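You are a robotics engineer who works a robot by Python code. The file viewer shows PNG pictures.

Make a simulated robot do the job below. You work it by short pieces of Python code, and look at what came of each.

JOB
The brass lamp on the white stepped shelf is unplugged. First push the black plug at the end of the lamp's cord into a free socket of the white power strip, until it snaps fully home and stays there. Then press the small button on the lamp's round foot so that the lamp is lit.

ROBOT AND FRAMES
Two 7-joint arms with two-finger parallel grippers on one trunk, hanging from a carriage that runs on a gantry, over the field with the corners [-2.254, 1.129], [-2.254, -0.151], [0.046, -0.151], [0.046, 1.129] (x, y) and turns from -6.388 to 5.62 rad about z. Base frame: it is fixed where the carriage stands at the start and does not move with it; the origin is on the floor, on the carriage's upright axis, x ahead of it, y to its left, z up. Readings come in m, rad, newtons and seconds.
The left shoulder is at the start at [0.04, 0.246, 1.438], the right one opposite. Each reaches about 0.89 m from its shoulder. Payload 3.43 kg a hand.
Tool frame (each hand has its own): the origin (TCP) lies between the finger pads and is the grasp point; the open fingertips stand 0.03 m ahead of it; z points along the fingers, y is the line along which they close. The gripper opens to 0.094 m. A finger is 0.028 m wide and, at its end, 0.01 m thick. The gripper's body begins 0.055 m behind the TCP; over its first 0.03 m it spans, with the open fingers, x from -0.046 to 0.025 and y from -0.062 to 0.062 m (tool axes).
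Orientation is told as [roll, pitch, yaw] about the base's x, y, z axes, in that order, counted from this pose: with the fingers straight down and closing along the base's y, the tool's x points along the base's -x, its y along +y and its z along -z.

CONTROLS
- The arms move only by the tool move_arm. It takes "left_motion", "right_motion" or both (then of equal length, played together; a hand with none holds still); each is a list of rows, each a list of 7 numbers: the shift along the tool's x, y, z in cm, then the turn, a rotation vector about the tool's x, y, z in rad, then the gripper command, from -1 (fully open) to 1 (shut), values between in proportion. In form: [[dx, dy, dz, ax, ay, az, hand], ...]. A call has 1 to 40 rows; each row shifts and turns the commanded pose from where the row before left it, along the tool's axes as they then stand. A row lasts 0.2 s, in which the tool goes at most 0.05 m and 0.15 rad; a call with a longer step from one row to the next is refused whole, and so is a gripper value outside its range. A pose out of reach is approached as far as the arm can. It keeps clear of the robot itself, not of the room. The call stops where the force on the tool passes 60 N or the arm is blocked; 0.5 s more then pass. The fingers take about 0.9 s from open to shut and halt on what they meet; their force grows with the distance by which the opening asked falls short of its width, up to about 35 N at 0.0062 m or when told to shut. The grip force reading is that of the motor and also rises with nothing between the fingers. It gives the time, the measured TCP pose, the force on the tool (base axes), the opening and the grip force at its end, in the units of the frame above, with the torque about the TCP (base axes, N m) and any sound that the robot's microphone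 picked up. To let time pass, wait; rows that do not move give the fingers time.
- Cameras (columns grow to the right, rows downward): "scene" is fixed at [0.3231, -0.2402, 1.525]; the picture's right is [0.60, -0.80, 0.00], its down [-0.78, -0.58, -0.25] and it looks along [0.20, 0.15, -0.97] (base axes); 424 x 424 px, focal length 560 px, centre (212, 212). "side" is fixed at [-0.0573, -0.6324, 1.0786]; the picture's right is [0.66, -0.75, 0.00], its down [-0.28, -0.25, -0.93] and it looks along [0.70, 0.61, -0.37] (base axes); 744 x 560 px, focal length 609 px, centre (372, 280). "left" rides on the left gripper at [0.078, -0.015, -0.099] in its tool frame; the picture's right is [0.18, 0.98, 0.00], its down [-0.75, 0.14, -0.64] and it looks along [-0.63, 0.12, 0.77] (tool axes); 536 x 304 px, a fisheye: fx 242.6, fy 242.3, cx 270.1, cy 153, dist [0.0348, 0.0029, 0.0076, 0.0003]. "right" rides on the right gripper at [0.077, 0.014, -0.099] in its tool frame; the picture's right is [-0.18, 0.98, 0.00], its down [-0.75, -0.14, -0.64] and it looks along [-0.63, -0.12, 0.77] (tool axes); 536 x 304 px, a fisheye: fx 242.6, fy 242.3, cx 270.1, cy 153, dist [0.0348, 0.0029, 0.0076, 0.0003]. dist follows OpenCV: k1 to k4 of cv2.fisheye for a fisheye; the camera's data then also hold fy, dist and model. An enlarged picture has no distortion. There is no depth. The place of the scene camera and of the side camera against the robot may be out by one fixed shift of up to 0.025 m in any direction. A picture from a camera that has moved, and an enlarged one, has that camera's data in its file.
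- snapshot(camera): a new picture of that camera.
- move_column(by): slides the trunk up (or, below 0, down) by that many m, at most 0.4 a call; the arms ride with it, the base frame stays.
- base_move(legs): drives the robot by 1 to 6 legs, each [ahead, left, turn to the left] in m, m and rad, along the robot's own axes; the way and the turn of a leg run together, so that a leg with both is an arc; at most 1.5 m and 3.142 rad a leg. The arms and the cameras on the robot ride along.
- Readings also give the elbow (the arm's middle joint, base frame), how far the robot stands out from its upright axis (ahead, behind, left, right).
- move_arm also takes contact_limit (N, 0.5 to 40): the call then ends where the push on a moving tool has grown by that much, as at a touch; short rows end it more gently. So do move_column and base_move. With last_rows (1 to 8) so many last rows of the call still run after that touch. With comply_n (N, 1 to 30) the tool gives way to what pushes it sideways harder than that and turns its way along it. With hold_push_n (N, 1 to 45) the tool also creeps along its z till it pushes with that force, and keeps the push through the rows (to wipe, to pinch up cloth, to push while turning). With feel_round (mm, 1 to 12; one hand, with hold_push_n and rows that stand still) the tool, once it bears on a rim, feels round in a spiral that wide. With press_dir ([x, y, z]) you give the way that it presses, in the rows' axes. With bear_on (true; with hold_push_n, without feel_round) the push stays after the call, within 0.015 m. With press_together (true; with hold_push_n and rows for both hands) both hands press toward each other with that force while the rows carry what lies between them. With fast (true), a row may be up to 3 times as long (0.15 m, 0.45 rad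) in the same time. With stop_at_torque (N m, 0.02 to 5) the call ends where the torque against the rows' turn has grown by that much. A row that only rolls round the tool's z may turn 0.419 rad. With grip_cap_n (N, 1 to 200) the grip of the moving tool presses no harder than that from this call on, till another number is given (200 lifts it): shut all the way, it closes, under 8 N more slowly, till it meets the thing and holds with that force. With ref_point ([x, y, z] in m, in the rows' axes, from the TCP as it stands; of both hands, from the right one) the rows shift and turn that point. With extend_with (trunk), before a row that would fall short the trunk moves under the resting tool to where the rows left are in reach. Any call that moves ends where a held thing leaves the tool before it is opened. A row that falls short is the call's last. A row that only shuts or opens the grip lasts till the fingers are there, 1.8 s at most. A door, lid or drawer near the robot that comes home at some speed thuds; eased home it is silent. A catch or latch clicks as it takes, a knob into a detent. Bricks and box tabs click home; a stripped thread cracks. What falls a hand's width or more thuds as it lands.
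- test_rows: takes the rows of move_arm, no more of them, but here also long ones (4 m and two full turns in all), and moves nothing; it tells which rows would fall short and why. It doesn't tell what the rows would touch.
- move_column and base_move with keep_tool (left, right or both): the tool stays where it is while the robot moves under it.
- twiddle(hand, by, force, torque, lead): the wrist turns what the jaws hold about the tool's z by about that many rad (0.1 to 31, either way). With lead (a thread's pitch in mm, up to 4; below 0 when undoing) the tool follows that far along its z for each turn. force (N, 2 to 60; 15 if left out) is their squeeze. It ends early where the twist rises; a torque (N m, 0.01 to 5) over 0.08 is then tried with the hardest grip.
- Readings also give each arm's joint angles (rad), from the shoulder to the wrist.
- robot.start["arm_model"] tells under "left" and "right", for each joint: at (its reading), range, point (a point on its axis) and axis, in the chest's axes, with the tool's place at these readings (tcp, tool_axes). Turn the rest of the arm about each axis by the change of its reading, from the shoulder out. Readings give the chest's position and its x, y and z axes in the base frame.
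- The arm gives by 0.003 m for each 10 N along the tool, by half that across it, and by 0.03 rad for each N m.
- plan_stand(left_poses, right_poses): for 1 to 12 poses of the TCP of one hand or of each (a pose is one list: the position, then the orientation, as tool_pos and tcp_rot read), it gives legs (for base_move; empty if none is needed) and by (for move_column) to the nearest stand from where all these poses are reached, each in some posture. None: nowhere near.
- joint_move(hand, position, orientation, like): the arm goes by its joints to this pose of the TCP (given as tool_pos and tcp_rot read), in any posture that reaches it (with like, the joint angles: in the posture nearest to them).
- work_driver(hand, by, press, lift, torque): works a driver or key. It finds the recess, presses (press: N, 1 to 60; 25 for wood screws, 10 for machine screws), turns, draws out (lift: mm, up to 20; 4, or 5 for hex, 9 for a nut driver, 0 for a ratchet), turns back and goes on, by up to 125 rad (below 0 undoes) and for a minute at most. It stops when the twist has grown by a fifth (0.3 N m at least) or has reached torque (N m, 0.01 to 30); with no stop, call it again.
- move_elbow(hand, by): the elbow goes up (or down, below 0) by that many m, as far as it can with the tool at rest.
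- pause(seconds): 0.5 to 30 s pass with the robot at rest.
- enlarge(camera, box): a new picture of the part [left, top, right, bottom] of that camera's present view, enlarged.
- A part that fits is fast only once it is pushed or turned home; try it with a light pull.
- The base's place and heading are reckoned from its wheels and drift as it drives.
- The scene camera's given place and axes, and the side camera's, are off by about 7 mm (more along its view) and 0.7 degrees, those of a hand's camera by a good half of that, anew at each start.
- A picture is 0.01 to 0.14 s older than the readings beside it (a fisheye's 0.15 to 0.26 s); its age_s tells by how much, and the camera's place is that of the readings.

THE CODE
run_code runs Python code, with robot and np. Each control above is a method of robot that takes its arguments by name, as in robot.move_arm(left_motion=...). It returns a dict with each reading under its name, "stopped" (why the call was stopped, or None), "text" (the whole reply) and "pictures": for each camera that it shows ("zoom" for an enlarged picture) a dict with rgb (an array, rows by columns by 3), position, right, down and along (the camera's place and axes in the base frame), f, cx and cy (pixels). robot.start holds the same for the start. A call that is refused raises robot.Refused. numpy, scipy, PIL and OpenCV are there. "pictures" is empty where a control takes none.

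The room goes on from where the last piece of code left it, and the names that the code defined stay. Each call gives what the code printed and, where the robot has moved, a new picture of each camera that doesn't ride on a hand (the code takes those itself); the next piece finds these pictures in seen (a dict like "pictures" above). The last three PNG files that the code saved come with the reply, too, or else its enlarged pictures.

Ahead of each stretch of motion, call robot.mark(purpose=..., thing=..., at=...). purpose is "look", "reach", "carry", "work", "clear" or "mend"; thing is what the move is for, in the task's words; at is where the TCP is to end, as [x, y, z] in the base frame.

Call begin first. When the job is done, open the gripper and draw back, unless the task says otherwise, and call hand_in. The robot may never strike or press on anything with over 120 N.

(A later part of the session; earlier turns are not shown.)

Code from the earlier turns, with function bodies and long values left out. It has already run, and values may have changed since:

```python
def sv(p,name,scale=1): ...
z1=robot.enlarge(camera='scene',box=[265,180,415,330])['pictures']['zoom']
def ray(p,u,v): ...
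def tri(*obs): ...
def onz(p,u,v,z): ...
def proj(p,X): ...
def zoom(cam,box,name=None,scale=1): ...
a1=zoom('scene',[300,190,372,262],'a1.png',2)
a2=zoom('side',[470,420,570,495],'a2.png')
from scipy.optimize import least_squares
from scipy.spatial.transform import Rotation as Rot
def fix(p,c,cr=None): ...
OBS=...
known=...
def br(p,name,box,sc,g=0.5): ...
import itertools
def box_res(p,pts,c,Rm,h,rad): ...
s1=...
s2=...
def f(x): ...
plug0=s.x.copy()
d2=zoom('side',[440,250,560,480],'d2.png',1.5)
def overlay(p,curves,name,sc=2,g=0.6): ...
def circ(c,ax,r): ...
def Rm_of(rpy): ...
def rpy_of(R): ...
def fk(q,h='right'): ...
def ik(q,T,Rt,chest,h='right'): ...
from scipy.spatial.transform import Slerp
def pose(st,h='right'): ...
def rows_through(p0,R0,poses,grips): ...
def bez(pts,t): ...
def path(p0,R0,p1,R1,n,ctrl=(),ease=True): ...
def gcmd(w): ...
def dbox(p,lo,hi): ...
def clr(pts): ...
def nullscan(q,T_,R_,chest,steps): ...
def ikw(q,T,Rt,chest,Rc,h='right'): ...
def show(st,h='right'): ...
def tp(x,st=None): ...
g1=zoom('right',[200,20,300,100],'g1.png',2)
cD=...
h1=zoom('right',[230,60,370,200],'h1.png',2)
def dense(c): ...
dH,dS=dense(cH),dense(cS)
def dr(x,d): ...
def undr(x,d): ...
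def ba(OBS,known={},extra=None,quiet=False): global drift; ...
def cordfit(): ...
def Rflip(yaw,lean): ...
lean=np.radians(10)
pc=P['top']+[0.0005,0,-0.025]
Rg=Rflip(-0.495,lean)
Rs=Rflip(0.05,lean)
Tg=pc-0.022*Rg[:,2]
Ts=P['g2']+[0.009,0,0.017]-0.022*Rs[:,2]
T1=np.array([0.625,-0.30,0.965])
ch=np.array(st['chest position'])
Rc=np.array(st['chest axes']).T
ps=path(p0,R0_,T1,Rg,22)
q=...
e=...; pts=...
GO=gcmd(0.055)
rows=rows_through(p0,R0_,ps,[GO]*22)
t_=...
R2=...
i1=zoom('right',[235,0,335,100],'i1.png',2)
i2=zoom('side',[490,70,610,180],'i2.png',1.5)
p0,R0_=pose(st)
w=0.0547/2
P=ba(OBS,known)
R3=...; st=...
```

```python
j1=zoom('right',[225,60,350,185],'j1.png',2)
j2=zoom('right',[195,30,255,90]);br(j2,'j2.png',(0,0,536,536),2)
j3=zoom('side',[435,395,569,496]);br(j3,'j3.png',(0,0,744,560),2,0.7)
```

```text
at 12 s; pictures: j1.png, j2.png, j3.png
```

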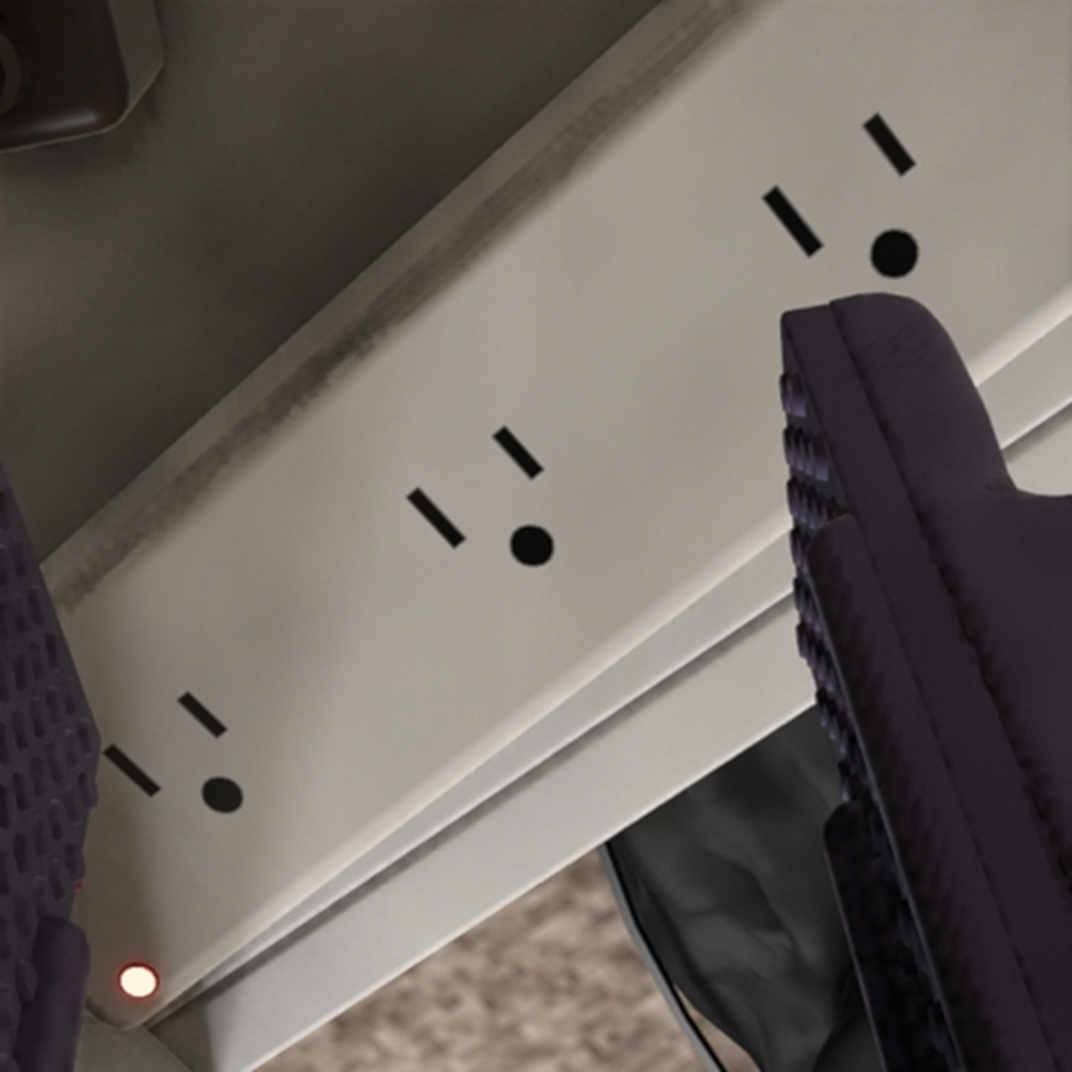

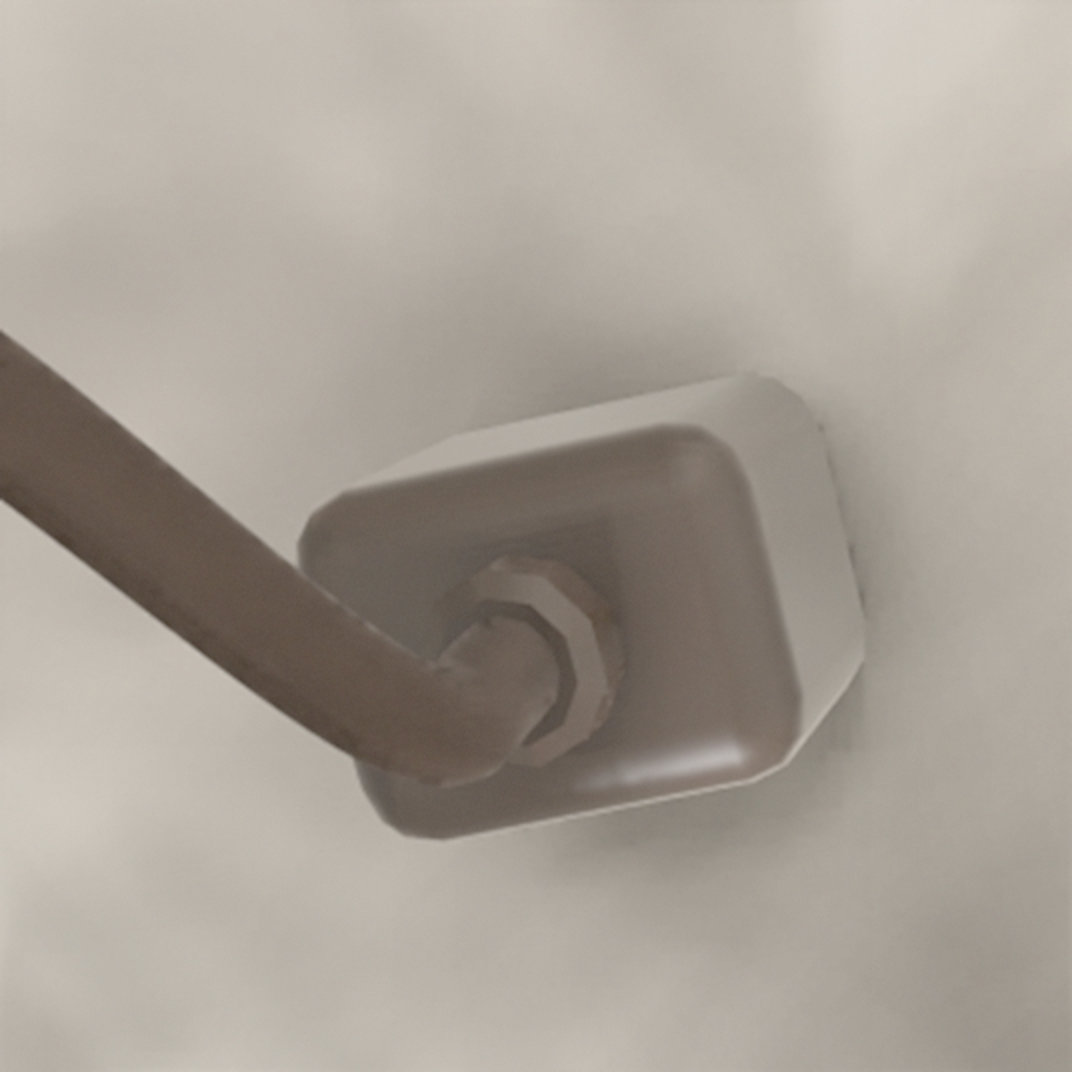

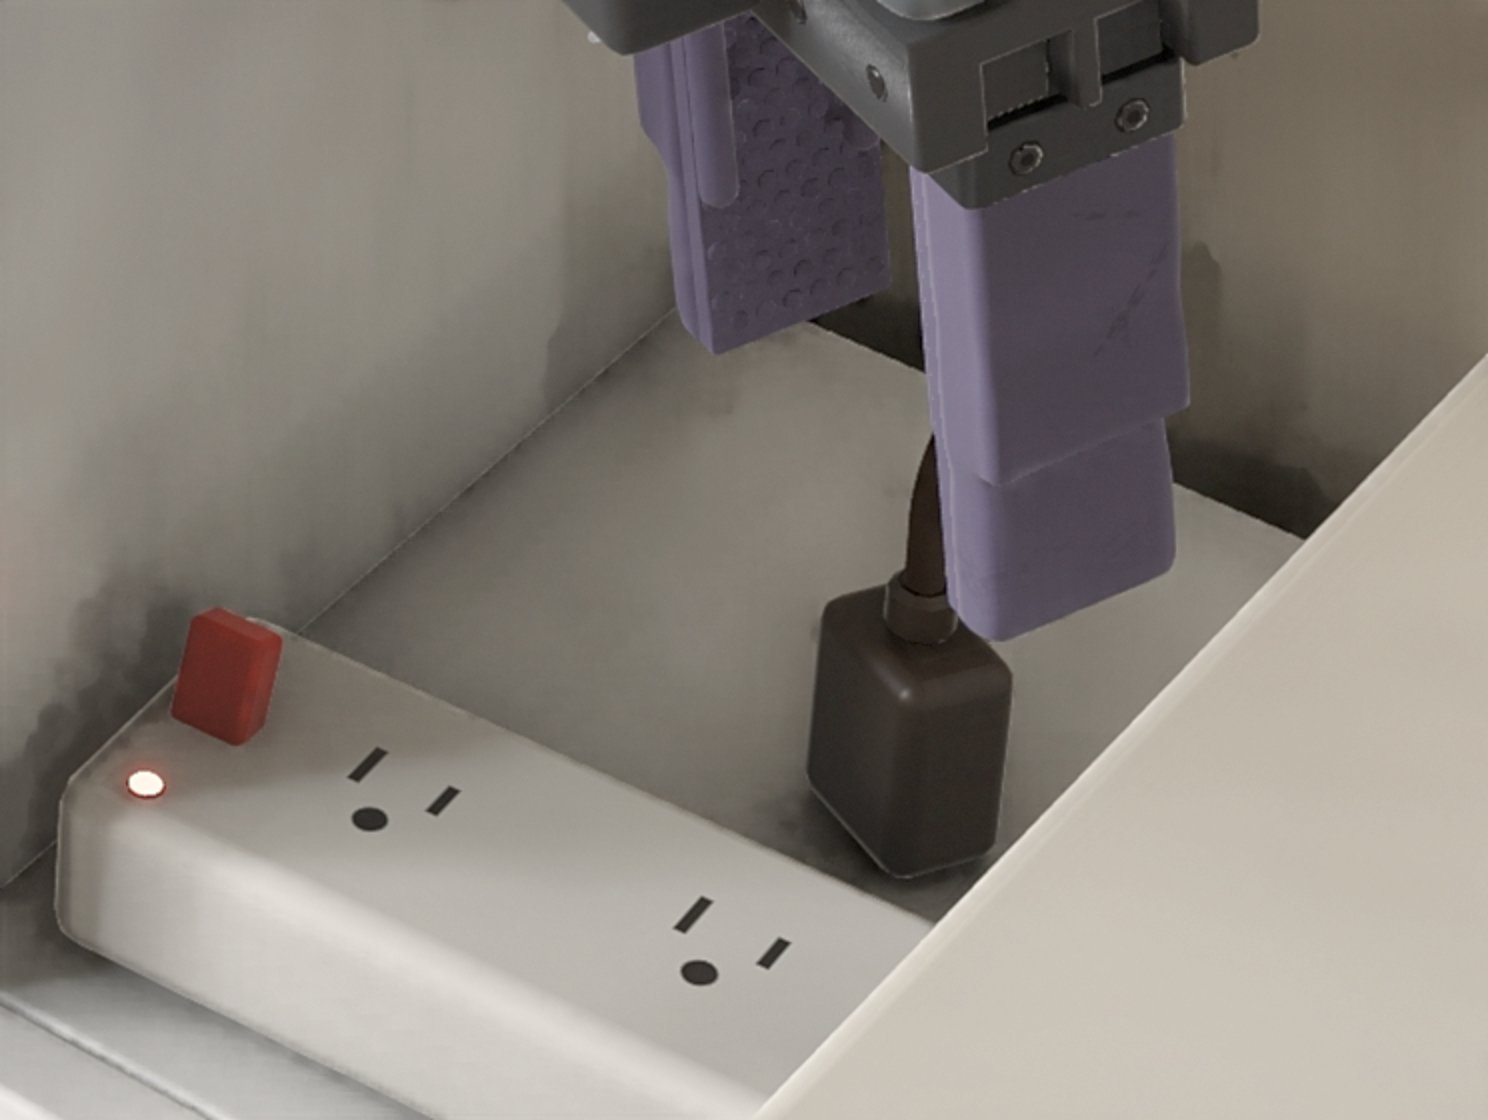

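```python
p0,R0_=pose(st)
for n,uv in [('led',(138,981)),('g1',(222.5,795)),('g2',(532,545.5)),('g3',(894.5,253.5))]: OBS[n].append(('right',j1,uv[0]/2,uv[1]/2))
OBS['s2a']=[('right',j1,436/2,517.5/2),('side',j3,693.5/2,915/2),('scene',a1,240/2,701/2),('right',i1,449.5/2,690/2)]
OBS['s2b']=[('right',j1,518/2,452/2),('side',j3,773.5/2,953/2),('scene',a1,303.5/2,742.5/2),('right',i1,483.5/2,659.5/2)]
for n,x,uv in [('f7',[-0.013,-w,0.03],(716,354)),('f8',[0.013,-w,0.03],(891,286))]:
    OBS[n]=[('side',j3,uv[0]/2,uv[1]/2)];known[n]=(tp(x),np.array([0.0007,0.0007,0.0005]))
OBS['f9']=[('right',j1,782/2,312/2)];known['f9']=(tp([0.013,w,0.03]),np.array([0.0005,0.0005,0.0005]))
P=ba(OBS,known)
s4=np.array([(345,488),(400,460),(500,425),(600,404),(700,382),(760,375),(808,405),(830,475),(850,570),(865,650),(820,722),(770,775),(650,803),(540,824),(440,840),(395,830),(360,780),(298,550),(312,515)])/2
views=[(fix(a1,'scene'),s1),(fix(a2,'side'),s2),(fix(j2,'right'),s4)]
def f(x):
    Rm=Rot.from_euler('xyz',[x[3],x[4],x[5]]).as_matrix();o=[]
    for i,(p,s) in enumerate(views): o+=list(box_res(p,s+x[10+2*i:12+2*i]*1000,x[:3],Rm,x[6:9],x[9])/0.00015)
    return np.array(o+list(x[10:]*1000/1.0))
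s=least_squares(f,list(plug0[:10])+[0]*6,x_scale=0.01);print(s.x,np.abs(s.fun).max());plug0=s.x.copy()
v=P['g3']-P['g1'];print('strip yaw',np.arctan2(v[0],-v[1]),'socket',(P['s2a']+P['s2b'])/2)
print('other plug',tri((fix(z1,'scene'),307,279),(fix(i1,'right'),792/2,408/2),(fix(g1,'right'),325/2,645/2),(fix(R3,'right'),783/2,107/2)))
```

```text
drift [-0.0017 -0.0004 -0.0007 -0.0066] [0.0008 0.0011 0.0005 0.0019] cost 38.8185176105785
scene [-0.0016  0.0055  0.0079  0.0065  0.0026  0.0023] [0.0024 0.0033 0.0032 0.0033 0.0026 0.0037]
side [-0.0084  0.0026 -0.0043  0.0005 -0.0024  0.0008] [0.0021 0.0017 0.0014 0.0021 0.0027 0.0016]
right [-0.0012 -0.0024  0.0054  0.0032  0.004   0.0004] [0.0004 0.0004 0.0007 0.0007 0.0014 0.0026]
left [-0.0023  0.002   0.0041 -0.0149  0.006  -0.0049] [0.0019 0.0018 0.0026 0.0035 0.0034 0.0034]
led [ 0.5803 -0.217   0.4659] [0.0003 0.0003 0.0007] [0.4, 0.7, 0.5, 1.1, 0.6, 0.4]
g1 [ 0.5946 -0.2442  0.4657] [0.0003 0.0003 0.0007] [0.3, 0.1, 0.6, 0.1, 0.7, 0.7, 0.4]
g2 [ 0.5975 -0.2938  0.4654] [0.0003 0.0002 0.0007] [0.1, 0.2, 0.4, 0.2, 0.7, 0.6, 0.7]
g3 [ 0.6003 -0.3434  0.465 ] [0.0003 0.0003 0.0009] [0.4, 0.5, 0.8, 1.1, 0.6, 1.2]
top [ 0.6737 -0.2838  0.4784] [0.0005 0.0004 0.0008] [0.3, 0.3, 0.7, 0.8]
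btn [ 0.6073 -0.0673  0.7621] [0.001  0.0007 0.0006] [0.7, 1.1, 1.1, 0.3]
stepFR [ 0.545  -0.1958  0.735 ] [0.0007 0.0006 0.0014] [1.0, 1.0, 1.6, 0.9, 1.1]
stepBR [ 0.7716 -0.1958  0.7341] [0.0016 0.001  0.0017] [0.5, 0.2, 0.3, 1.0]
lowBR [ 0.7759 -0.3807  0.4331] [0.0026 0.0008 0.0047] [1.0, 0.4, 0.7]
divF [0.5431 0.0088 0.7385] [0.0017 0.0016 0.0019] [0.9, 0.6, 0.3, 0.4]
wallF [ 0.5453 -0.1954  0.4383] [0.0006 0.0005 0.001 ] [0.8, 1.1, 1.5, 1.5]
fLn [ 0.3925 -0.3687  0.9724] [0.0007 0.0006 0.0006] [0.5, 0.7]
fLf [ 0.4174 -0.3703  0.9726] [0.0012 0.0007 0.0006] [0.4]
fRn [ 0.3932 -0.4638  0.972 ] [0.0011 0.0006 0.0007] [0.2, 1.4]
cord0 [ 0.6732 -0.1635  0.7449] [0.0011 0.0007 0.0011] [1.0, 0.5, 0.9]
wallB [ 0.7745 -0.1952  0.436 ] [0.0013 0.0008 0.0018] [0.3, 0.6, 0.2]
f1 [ 0.4569 -0.2432  0.9717] [0.0008 0.0006 0.0004] [0.2]
f2 [ 0.4828 -0.2384  0.9714] [0.0008 0.0006 0.0004] [0.2]
f3 [ 0.4768 -0.3364  0.9716] [0.0008 0.0005 0.0004] [0.8]
f4 [ 0.6301 -0.2716  0.9336] [0.0009 0.0006 0.0004] [0.7]
f5 [ 0.653  -0.2846  0.9382] [0.0009 0.0006 0.0004] [0.4]
f6 [ 0.6044 -0.3205  0.9333] [0.0009 0.0005 0.0004] [0.3]
s2a [ 0.6069 -0.2872  0.4653] [0.0003 0.0003 0.0006] [0.8, 0.6, 0.4, 0.5]
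s2b [ 0.6074 -0.2992  0.4652] [0.0003 0.0003 0.0006] [0.8, 0.4, 0.5, 0.5]
f7 [ 0.6306 -0.2712  0.5351] [0.0006 0.0004 0.0004] [0.7]
f8 [ 0.6535 -0.2841  0.5397] [0.0006 0.0004 0.0004] [0.1]
f9 [ 0.627  -0.3331  0.5399] [0.0003 0.0003 0.0005] [0.8]
[ 0.6742 -0.2832  0.4542 -0.0064 -0.0018 -0.4941  0.0094  0.0127  0.017
  0.004   0.0001  0.0007 -0.0024 -0.0007  0.0006 -0.0011] 2.4348467728672905
strip yaw 0.056990589369500605 socket [ 0.6072 -0.2932  0.4653]
other plug (array([ 0.6091, -0.3932,  0.5036]), [0.00026916997182492136, 0.0006112638325225485, 0.0006141712076213122, 0.0005205321395452694])
at 12 s; pictures: none, as the robot has not moved
```

```python
cR2=dense(np.array([(365,212),(395,170),(415,135),(425,100),(432,70),(455,56),(480,55),(500,65),(515,77)])/2)
H1=fix(h1,'right');R2f=fix(R2,'right');D2=fix(d2,'side');CORD=[]
for c in cD:
    o,d=ray(D2,*c);ts=np.linspace(0.8,1.15,350)
    cost=[np.min(np.linalg.norm(dH-proj(H1,o+t*d),axis=1))**2+9*np.min(np.linalg.norm(cR2-proj(R2f,o+t*d),axis=1))**2 for t in ts]
    CORD.append(o+ts[np.argmin(cost)]*d)
CORD=np.array(CORD);print(CORD)
HB=[([-0.02,-0.053,-0.075],[0.02,0.053,-0.052]),([-0.025,-0.052,-0.11],[0.025,0.052,-0.075]),([-0.04,-0.04,-0.23],[0.04,0.04,-0.11]),([0.03,-0.003,-0.135],[0.105,0.032,-0.088]),([-0.014,0.027,-0.055],[0.014,0.042,0.03]),([-0.014,-0.042,-0.055],[0.014,-0.027,0.03]),([-0.046,-0.02,-0.11],[-0.02,0.02,-0.055])]
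def handclr(T_,R_):
    C=(dense(CORD)-T_)@R_
    cs=np.array([T_+R_@np.array(c) for lo,hi in HB for c in itertools.product(*zip(lo,hi))])
    return round(float(min(dbox(c,*b) for c in C for b in HB)),3),round(float(-0.1955-cs[:,1].max()),3)
pc=plug0[:3];Rg=Rflip(-0.494,lean);Tg=pc-0.023*Rg[:,2]
ps=path(p0,R0_,Tg,Rg,9,ctrl=[Tg-0.07*Rg[:,2]])
cl=[handclr(*x) for x in ps];print(cl)
if min(c[0] for c in cl)>0.008 and min(c[1] for c in cl)>0.012:
    robot.mark(purpose='reach',thing='black plug',at=Tg.tolist())
    st=robot.move_arm(right_motion=rows_through(p0,R0_,ps,[GO]*9));show(st);st4=st;print(Tg)
    R4=robot.snapshot(camera='right')['pictures']['right'];sv(R4,'r.png',2)
    k3=zoom('side',[435,395,569,496]);br(k3,'k3.png',(0,0,744,560),1,0.7)
```

```text
[[ 0.674  -0.1633  0.7444]
 [ 0.6776 -0.1901  0.744 ]
 [ 0.6838 -0.2064  0.7287]
 [ 0.6946 -0.2194  0.6951]
 [ 0.7126 -0.2298  0.65  ]
 [ 0.7297 -0.2406  0.6131]
 [ 0.7312 -0.2579  0.5768]
 [ 0.7218 -0.2726  0.5518]
 [ 0.7092 -0.2809  0.5262]
 [ 0.6983 -0.2832  0.5098]
 [ 0.6766 -0.2843  0.5017]
 [ 0.6768 -0.2829  0.4804]]
[(0.039, 0.027), (0.032, 0.023), (0.024, 0.019), (0.017, 0.016), (0.017, 0.013), (0.019, 0.012), (0.021, 0.012), (0.022, 0.012), (0.022, 0.013)]
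at 12 s; pictures: none, as the robot has not moved
```

```python
robot.mark(purpose='reach',thing='black plug',at=Tg.tolist())
st=robot.move_arm(right_motion=rows_through(p0,R0_,ps,[GO]*9));show(st);st4=st;print(Tg)
R4=robot.snapshot(camera='right')['pictures']['right'];sv(R4,'r.png',2)
k3=zoom('side',[435,395,569,496]);br(k3,'k3.png',(0,0,744,560),1,0.7)
```

```text
stopped: None t 14.0
  tool_pos [0.6713, -0.2816, 0.4767]
  tcp_rot [0.002, 0.172, 2.646]
  contact_force [0.2, -0.1, 0.5]
  wrist_torque [0.03, -0.01, 0.0]
  finger_gap 0.0547
  grasp_force 0.1
  joint angles [1.066, 0.394, -1.677, 0.272, -0.897, 0.044, -0.92]
  elbow [0.3797, -0.2371, 0.8758]
  chest [-0.0038, 0.038, 1.0374] [-0.0016, 0.0388, 0.202]
  right joints allow a turn about the tool's z of [4.014, -2.793]
[ 0.6707 -0.2813  0.4768]
at 14 s; pictures: scene, side, r.png, k3.png
```

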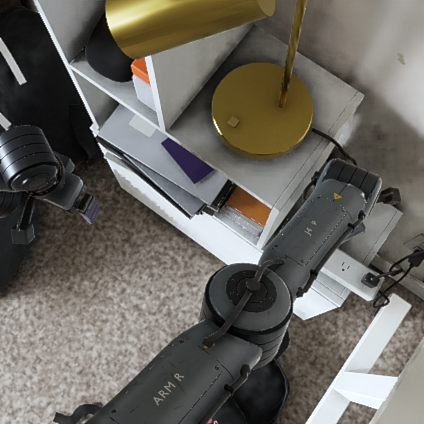

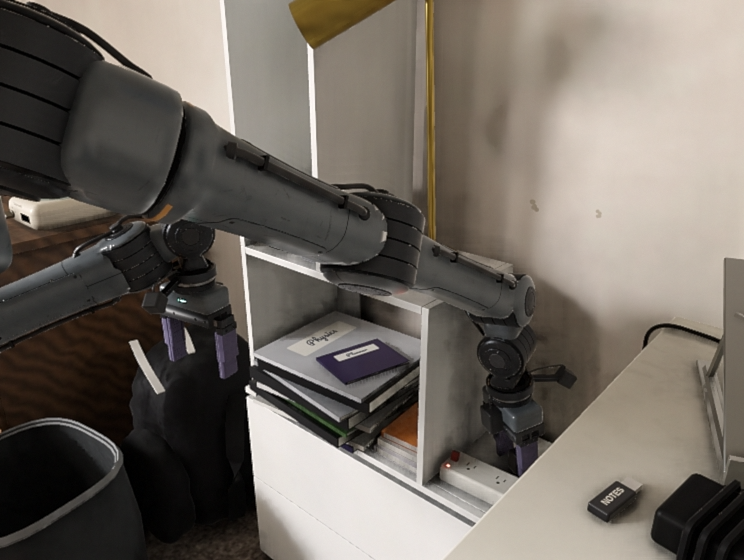

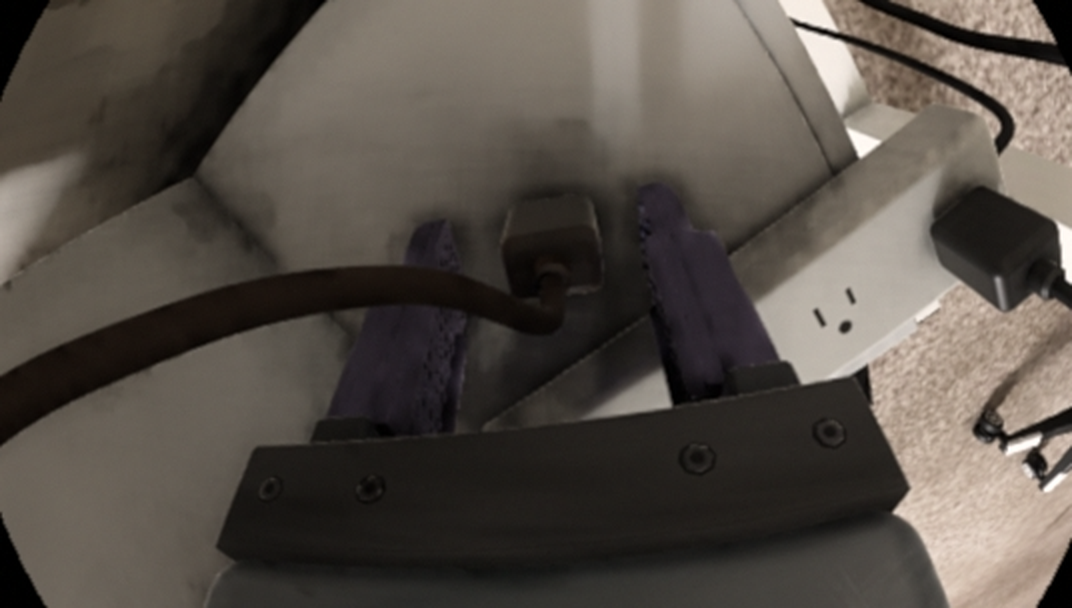

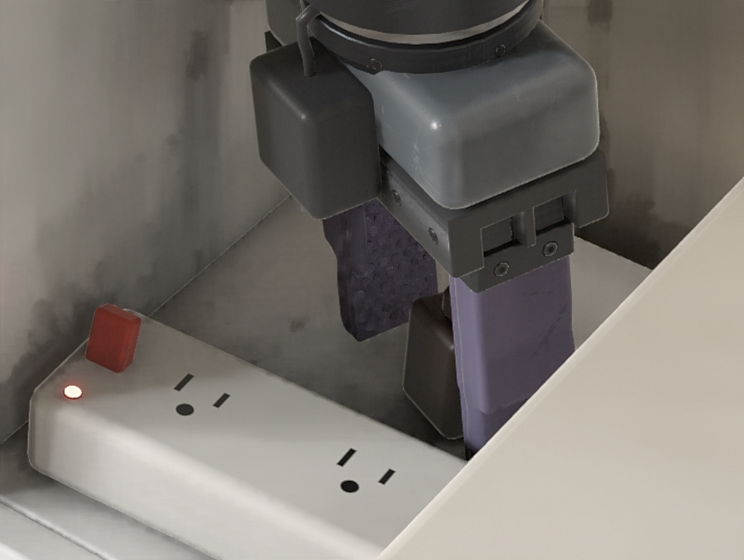

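```python
k1=zoom('right',[235,80,315,160]);br(k1,'k1.png',(0,0,536,536),2)
robot.mark(purpose='reach',thing='black plug',at=Tg.tolist())
st=robot.move_arm(right_motion=[[0,0,0,0,0,0,1]]);show(st);st5=st
k2=zoom('right',[235,80,315,160]);br(k2,'k2.png',(0,0,536,536),2)
```

```text
stopped: None t 15.3
  tool_pos [0.6702, -0.2798, 0.4756]
  tcp_rot [0.0, 0.172, 2.646]
  contact_force [-0.5, 0.1, -0.4]
  wrist_torque [-0.01, 0.02, 0.0]
  finger_gap 0.0251
  grasp_force 34.9
  joint angles [1.066, 0.398, -1.674, 0.276, -0.897, 0.042, -0.92]
  elbow [0.384, -0.2408, 0.8799]
  chest [-0.0038, 0.0393, 1.0374] [-0.0016, 0.0388, 0.202]
  left_mean force [-0.07, -0.1, 0.12]
  right_mean force [-0.12, -0.02, 0.25]
  right joints allow a turn about the tool's z of [4.014, -2.793]
at 15 s; pictures: scene, side, k1.png, k2.png
```

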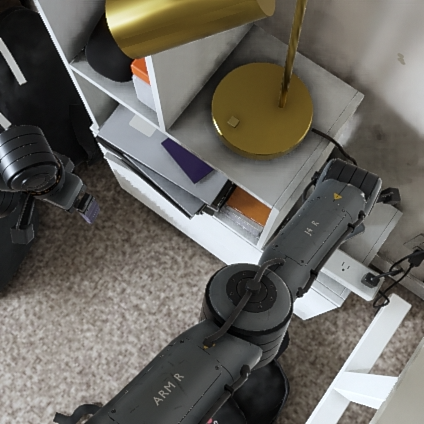

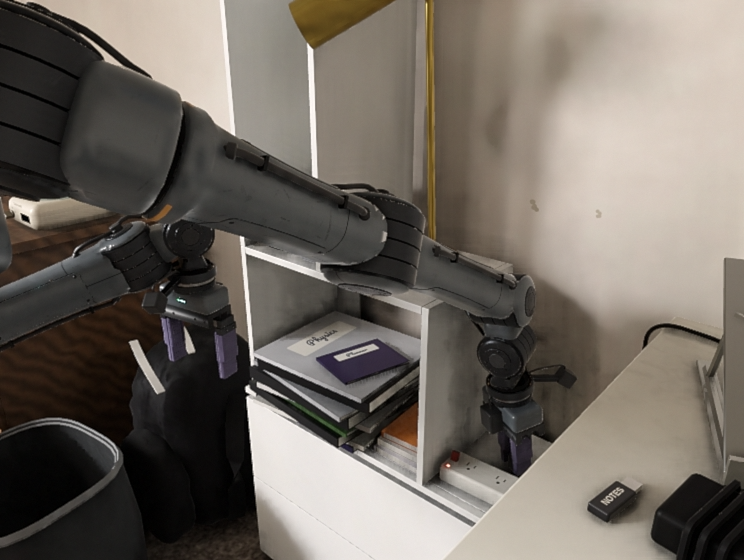

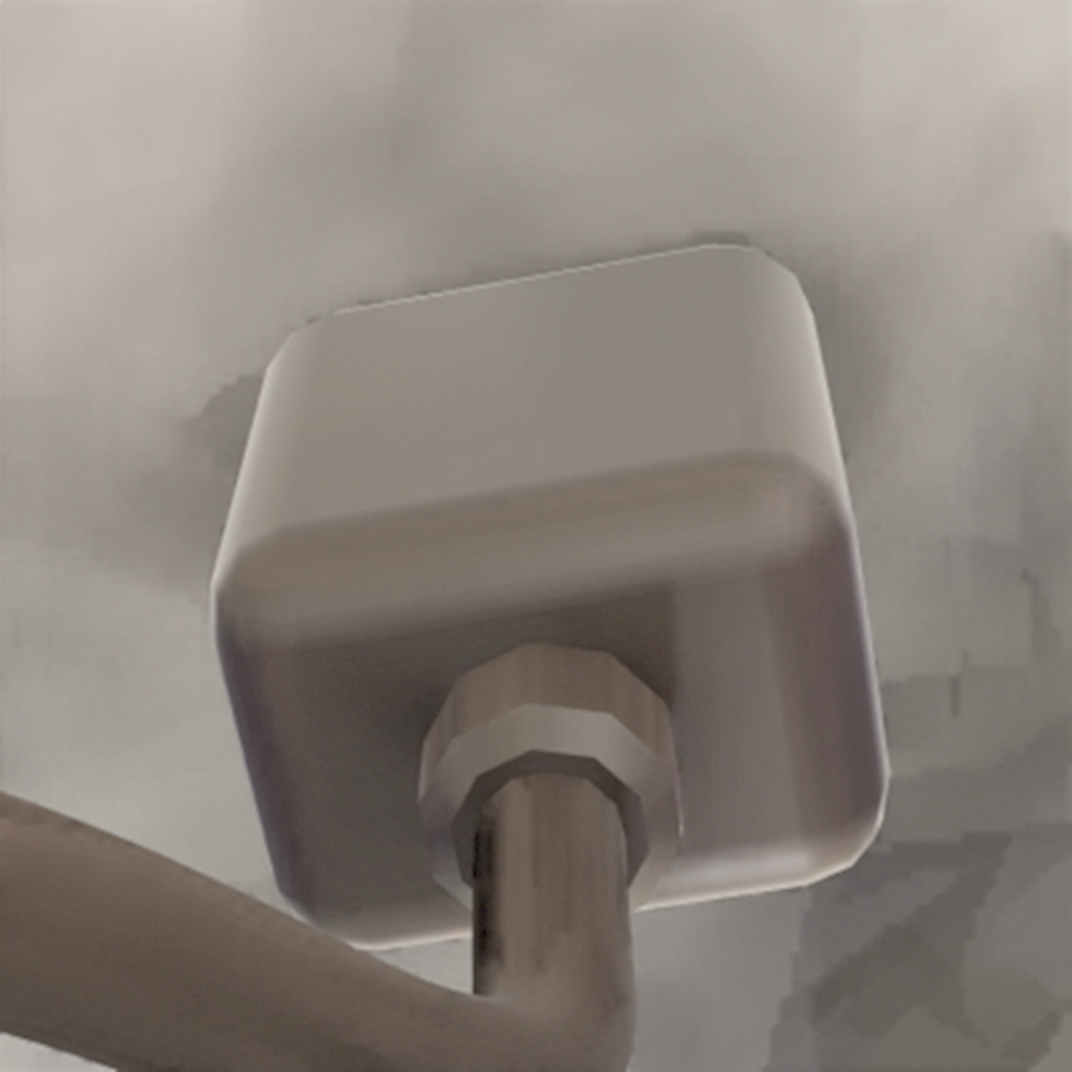

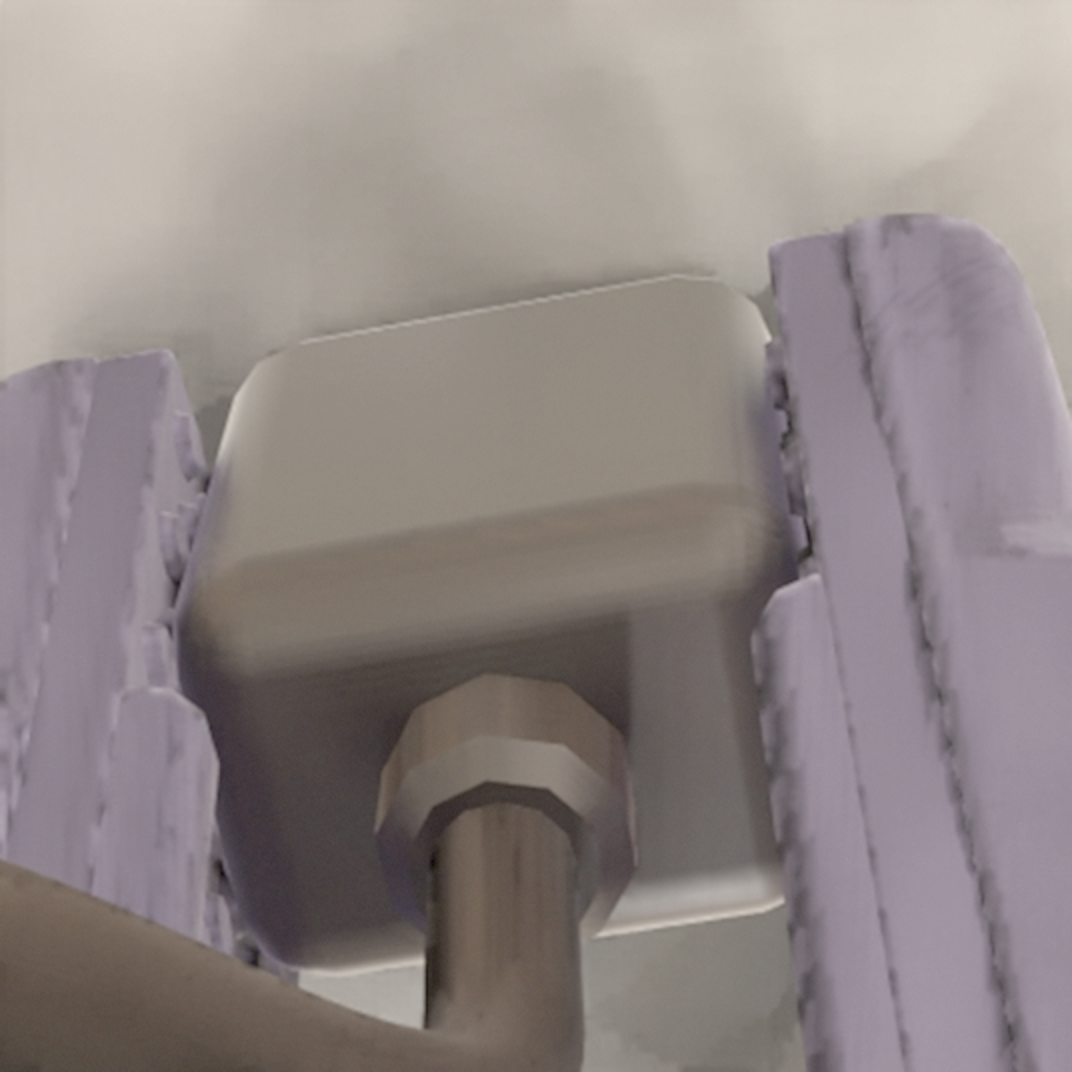

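```python
Rs=Rflip(0.055,lean)
sock=(P['s2a']+P['s2b'])/2
Th=np.array([0.605,-0.2935,0.4653+0.017+0.026])-0.023*Rs[:,2]
n=11;sl=Slerp([0,1],Rot.from_matrix([Rg,Rs]));ps=[]
for i in range(1,n+1):
    t=i/n;t=0.5*t+0.5*(3*t*t-2*t**3)
    ps.append((bez([Tg,Tg+[0,0,0.055],Th+[0.04,0.005,0.008],Th],t),sl(np.clip((t-0.1)/0.9,0,1)).as_matrix()))
print(np.array([p for p,_ in ps]))
robot.mark(purpose='carry',thing='black plug',at=Th.tolist())
st=robot.move_arm(right_motion=rows_through(Tg,Rg,ps,[1]*n));show(st);st6=st;print(Th,rpy_of(Rs))
m1=zoom('right',[215,60,335,180]);br(m1,'m1.png',(0,0,536,536),2,0.6)
m3=zoom('side',[435,395,569,496]);br(m3,'m3.png',(0,0,744,560),2,0.7)
```

```text
[[ 0.6704 -0.2813  0.4858]
 [ 0.6691 -0.2817  0.4965]
 [ 0.6663 -0.2823  0.5073]
 [ 0.6616 -0.2834  0.517 ]
 [ 0.6549 -0.2848  0.5246]
 [ 0.6464 -0.2865  0.5298]
 [ 0.6367 -0.2883  0.5327]
 [ 0.6265 -0.29    0.5337]
 [ 0.6165 -0.2916  0.5333]
 [ 0.6078 -0.2928  0.5322]
 [ 0.601  -0.2937  0.531 ]]
stopped: None t 17.9
  tool_pos [0.6016, -0.2933, 0.529]
  tcp_rot [0.003, 0.172, -3.083]
  contact_force [-0.3, -0.1, -1.7]
  wrist_torque [-0.01, 0.01, 0.02]
  finger_gap 0.0251
  grasp_force 35.0
  joint angles [1.121, 0.934, -1.665, 1.216, -0.892, -0.162, -1.178]
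  elbow [0.3332, -0.401, 0.9335]
  chest [-0.0039, 0.0393, 1.0374] [-0.0016, 0.0388, 0.202]
  right joints allow a turn about the tool's z of [6.283, -2.269]
[ 0.601  -0.2937  0.531 ] [ 0.      0.1745 -3.0866]
at 18 s; pictures: scene, side, m1.png, m3.png
```

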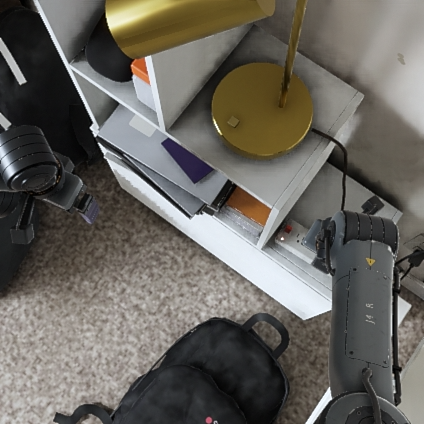

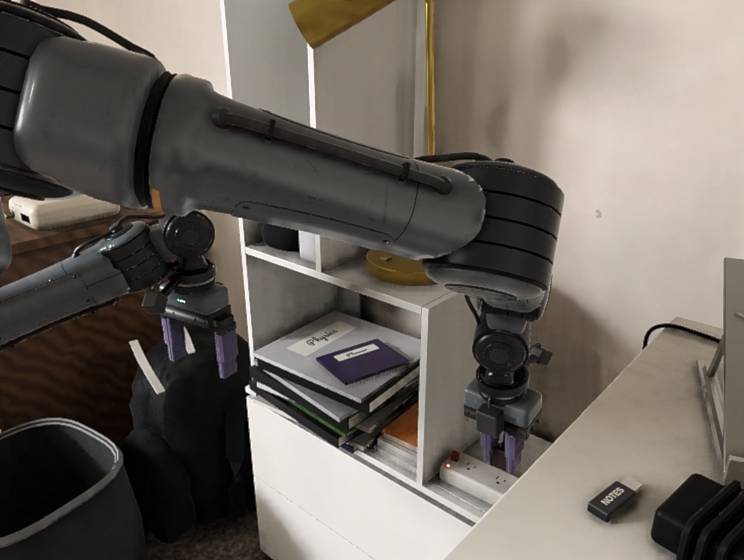

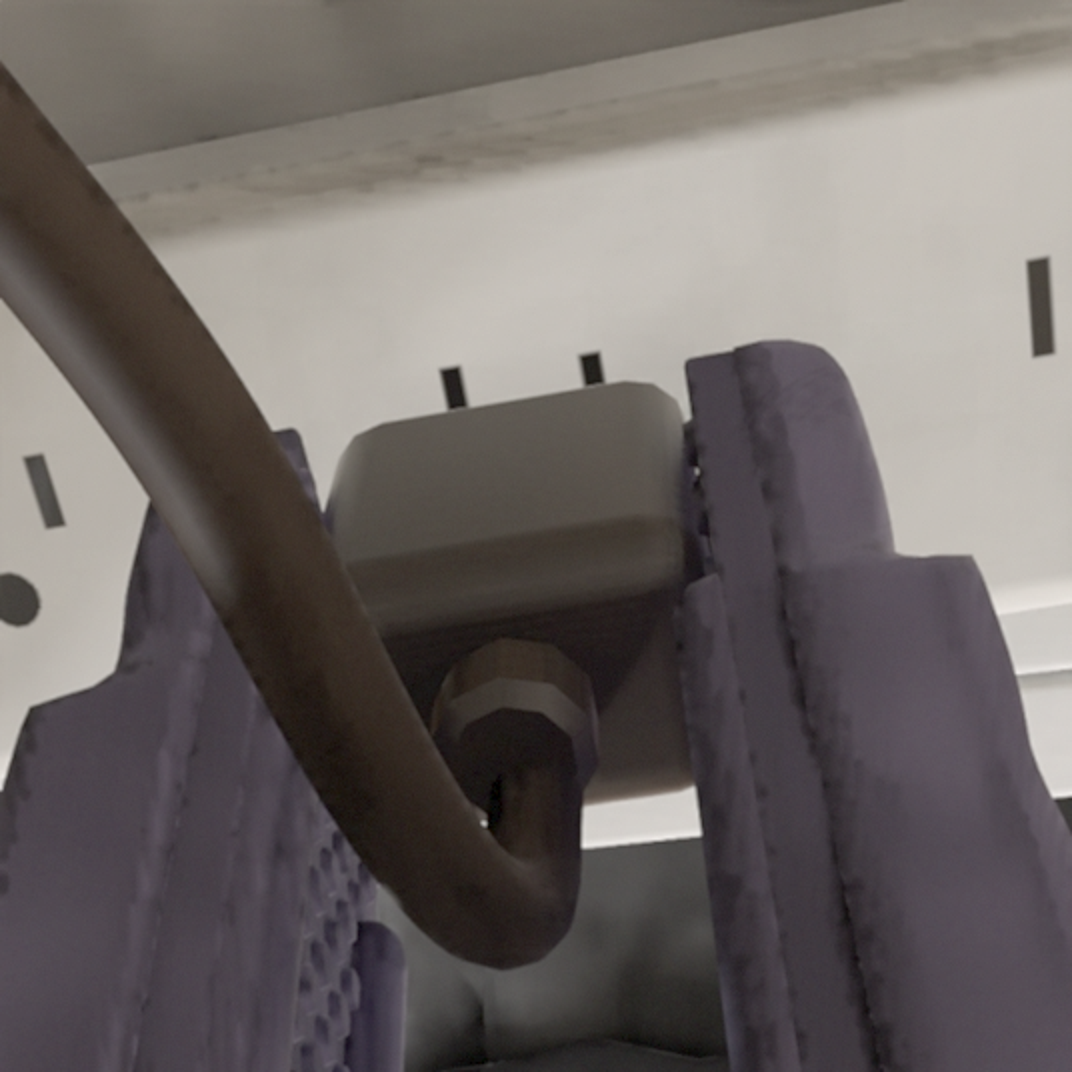

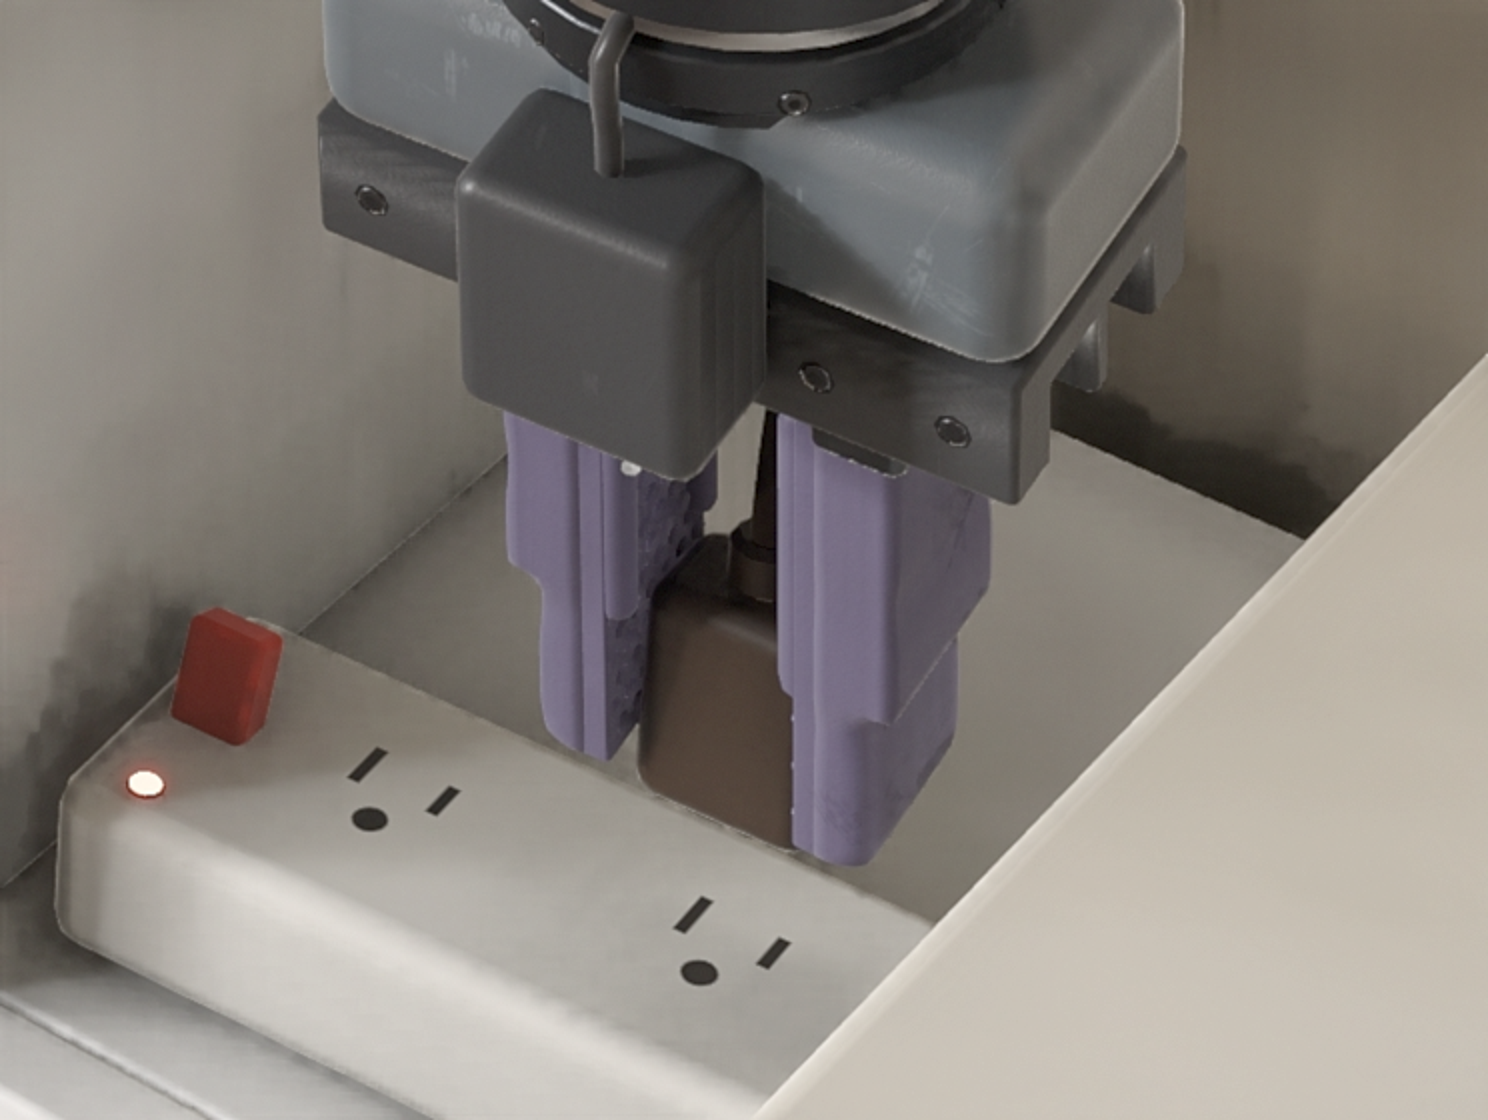

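```python
I1=fix(i1,'right');G1=fix(g1,'right');M1=fix(m1,'right');M3=fix(m3,'side')
ya=0.057;ex=np.array([np.cos(ya),np.sin(ya),0]);ey=np.array([-np.sin(ya),np.cos(ya),0])
def loc(X): return np.round(1000*np.array([(X-sock)@ex,(X-sock)@ey,X[2]-sock[2]]),1)
print('far edge',[loc(onz(I1,u/2,v/2,0.441)) for u,v in [(300,700),(500,500),(700,308)]])
print('near edge',[loc(onz(I1,u/2,v/2,0.462)) for u,v in [(400,880),(600,698),(850,470)]])
print('ground',loc(P['g2']),'g3',loc(P['g3']),'g1',loc(P['g1']))
print('other collar',loc(np.array([0.6091,-0.3932,0.5036])))
print('slots in hand cam',[loc(onz(M1,u/2,v/2,sock[2])) for u,v in [(450.5,367.5),(590,353.5),(1041,306),(44.5,491)]])
J1=fix(j1,'right');print('before',[loc(onz(J1,u/2,v/2,sock[2])) for u,v in [(412,492),(498,431),(793,221),(203,714.5)]])
s5=np.array([(300,343),(400,325),(500,306),(600,288),(680,275),(740,292),(765,328),(255,368),(232,410),(215,470),(180,610),(330,975),(410,966),(620,934),(740,914)])/2
K2=dict(k2);K2.update({k:m1[k] for k in ('position','right','down','along')});K2=fix(K2,'right')
s6=np.array([(648,620),(643,690),(638,760),(650,787),(700,812),(760,840),(790,850),(670,578),(700,545)])/2
def f(x):
    Rm=Rot.from_euler('xyz',x[3:6]).as_matrix()
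    return np.r_[box_res(K2,s5,x[:3],Rm,plug0[6:9],plug0[9])/0.0001,box_res(M3,s6+x[6:8]*1000,x[:3],Rm,plug0[6:9],plug0[9])/0.0002,x[6:8]*1000/2]
s=least_squares(f,[0.605,-0.2935,0.507,0,0,0.055,0,0],x_scale=0.01);print(s.x,np.abs(s.fun).max())
Rp=Rot.from_euler('xyz',s.x[3:6]).as_matrix();pb=s.x[:3]-Rp[:,2]*plug0[8];print('plug bottom',loc(pb))
n1=zoom('right',[360,20,500,160]);br(n1,'n1.png',(0,0,536,536),2,0.6)
```

```text
far edge [array([ 23.8,  41.3, -24.3]), array([ 24.7, -33.9, -24.3]), array([  24.1, -101.5,  -24.3])]
near edge [array([-29.1,  49.9,  -3.3]), array([-29.3, -23.2,  -3.3]), array([ -29.3, -106.3,   -3.3])]
ground [-9.7 -0.   0.1] g3 [ -9.7 -49.8  -0.3] g1 [-9.7 49.7  0.4]
other collar [  -3.8 -100.    38.3]
slots in hand cam [array([3.3, 5.5, 0. ]), array([ 2.5, -6.4,  0. ]), array([  0. , -43.9,   0. ]), array([-1.5, 42.9,  0. ])]
before [array([4.2, 6.2, 0. ]), array([ 3.3, -5.7,  0. ]), array([  0.3, -43.6,   0. ]), array([-0.3, 43.9,  0. ])]
[ 0.6063 -0.2936  0.5064  0.002   0.006   0.0658  0.     -0.0023] 2.435180218884453
plug bottom [-1.  -0.3 24.2]
at 18 s; pictures: n1.png
```

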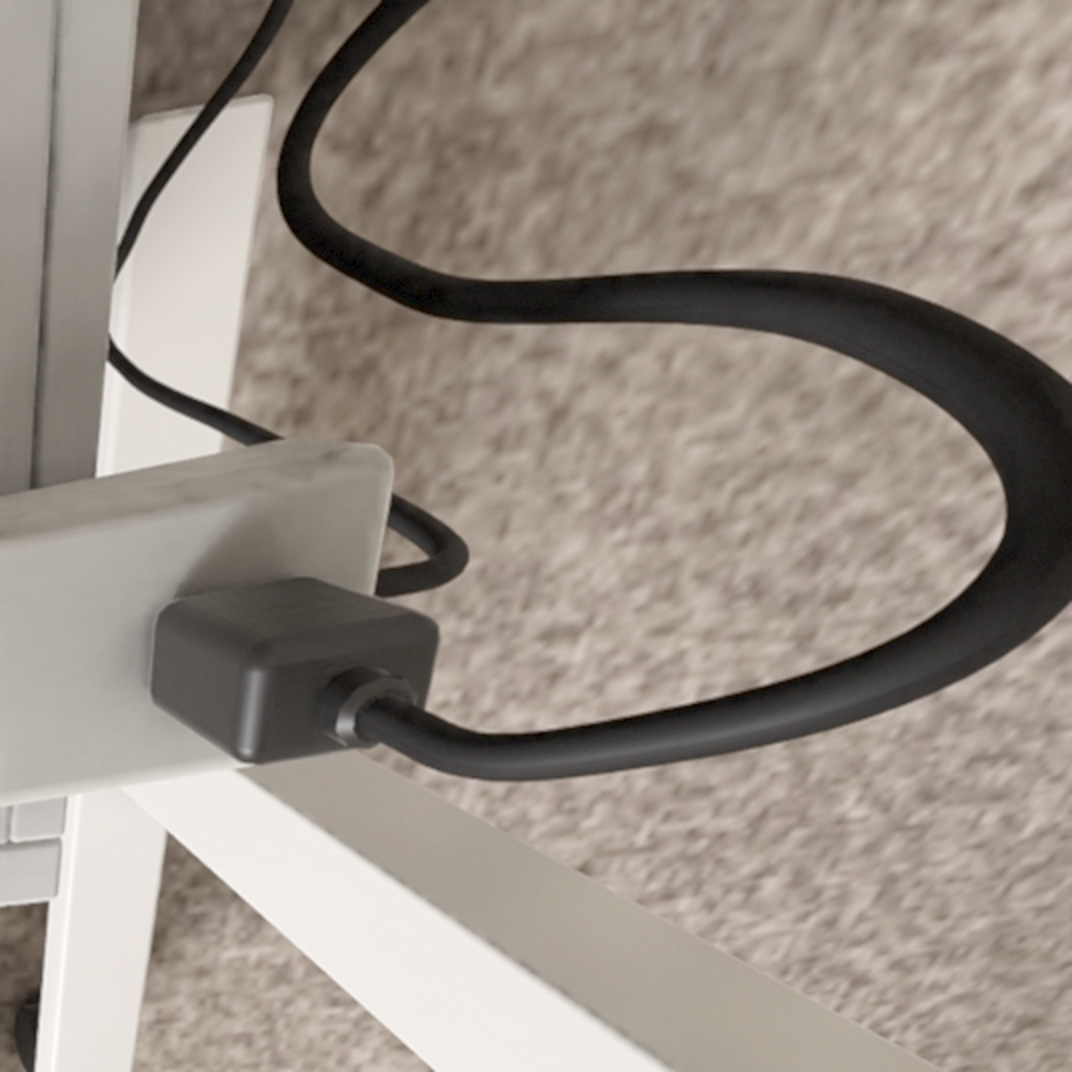

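```python
dxy=-0.0028*ex-0.0004*ey
ps=[(Th+dxy*a+[0,0,-z],Rs) for a,z in [(0.35,0.005),(0.7,0.010),(0.95,0.015),(1,0.019),(1,0.022),(1,0.024),(1,0.026),(1,0.028),(1,0.030)]]
robot.mark(purpose='work',thing='black plug',at=(Th+dxy-[0,0,0.026]).tolist())
st=robot.move_arm(right_motion=rows_through(Th,Rs,ps,[1]*len(ps)),contact_limit=6);print(st['text']);st7=st
o1=zoom('right',[215,60,335,180]);br(o1,'m1.png',(0,0,536,536),2,0.6)
o3=zoom('side',[435,410,569,511]);br(o3,'m3.png',(0,0,744,560),2,0.7)
```

```text
t: 20.3
left_tool_pos: [0.3823, 0.1108, 0.6335]
left_tcp_rot: [-0.002, 0.0, 0.202]
left_contact_force: [0.3, 0.1, 0.1]
left_wrist_torque: [0.01, -0.01, -0.04]
left_finger_gap: 0.0941
left_grasp_force: 0.1
left_joint angles: [0.134, -0.112, -0.599, 1.805, -0.038, -1.977, 0.642]
left_elbow: [0.0653, 0.2468, 0.71]
right_tool_pos: [0.6002, -0.2927, 0.5033]
right_tcp_rot: [0.003, 0.173, -3.085]
right_contact_force: [0.2, -0.2, 0.4]
right_wrist_torque: [-0.03, -0.02, 0.01]
right_finger_gap: 0.0251
right_grasp_force: 34.4
right_joint angles: [1.079, 0.892, -1.674, 1.147, -0.841, -0.148, -1.201]
right_elbow: [0.3368, -0.391, 0.9221]
right joints allow a turn about the tool's z of: [6.283, -2.269]
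trunk travel left (down, up): [-0.191, 0.59]
robot x, y, heading: [-0.0016, 0.0388, 0.202]
stands out: [0.607, 0.094, 0.309, 0.56]
chest position: [-0.0038, 0.0392, 1.0374]
chest axes: [[0.9801, 0.1987, 0.0], [-0.1987, 0.9801, 0.0], [0.0, 0.0, 1.0]]
stopped in row 9 (right hand): the force on the tool changed by as much as was asked; the commanded pose now lies on the row's line, as far along as the tool got
at 20 s; pictures: scene, side, m1.png, m3.png
```

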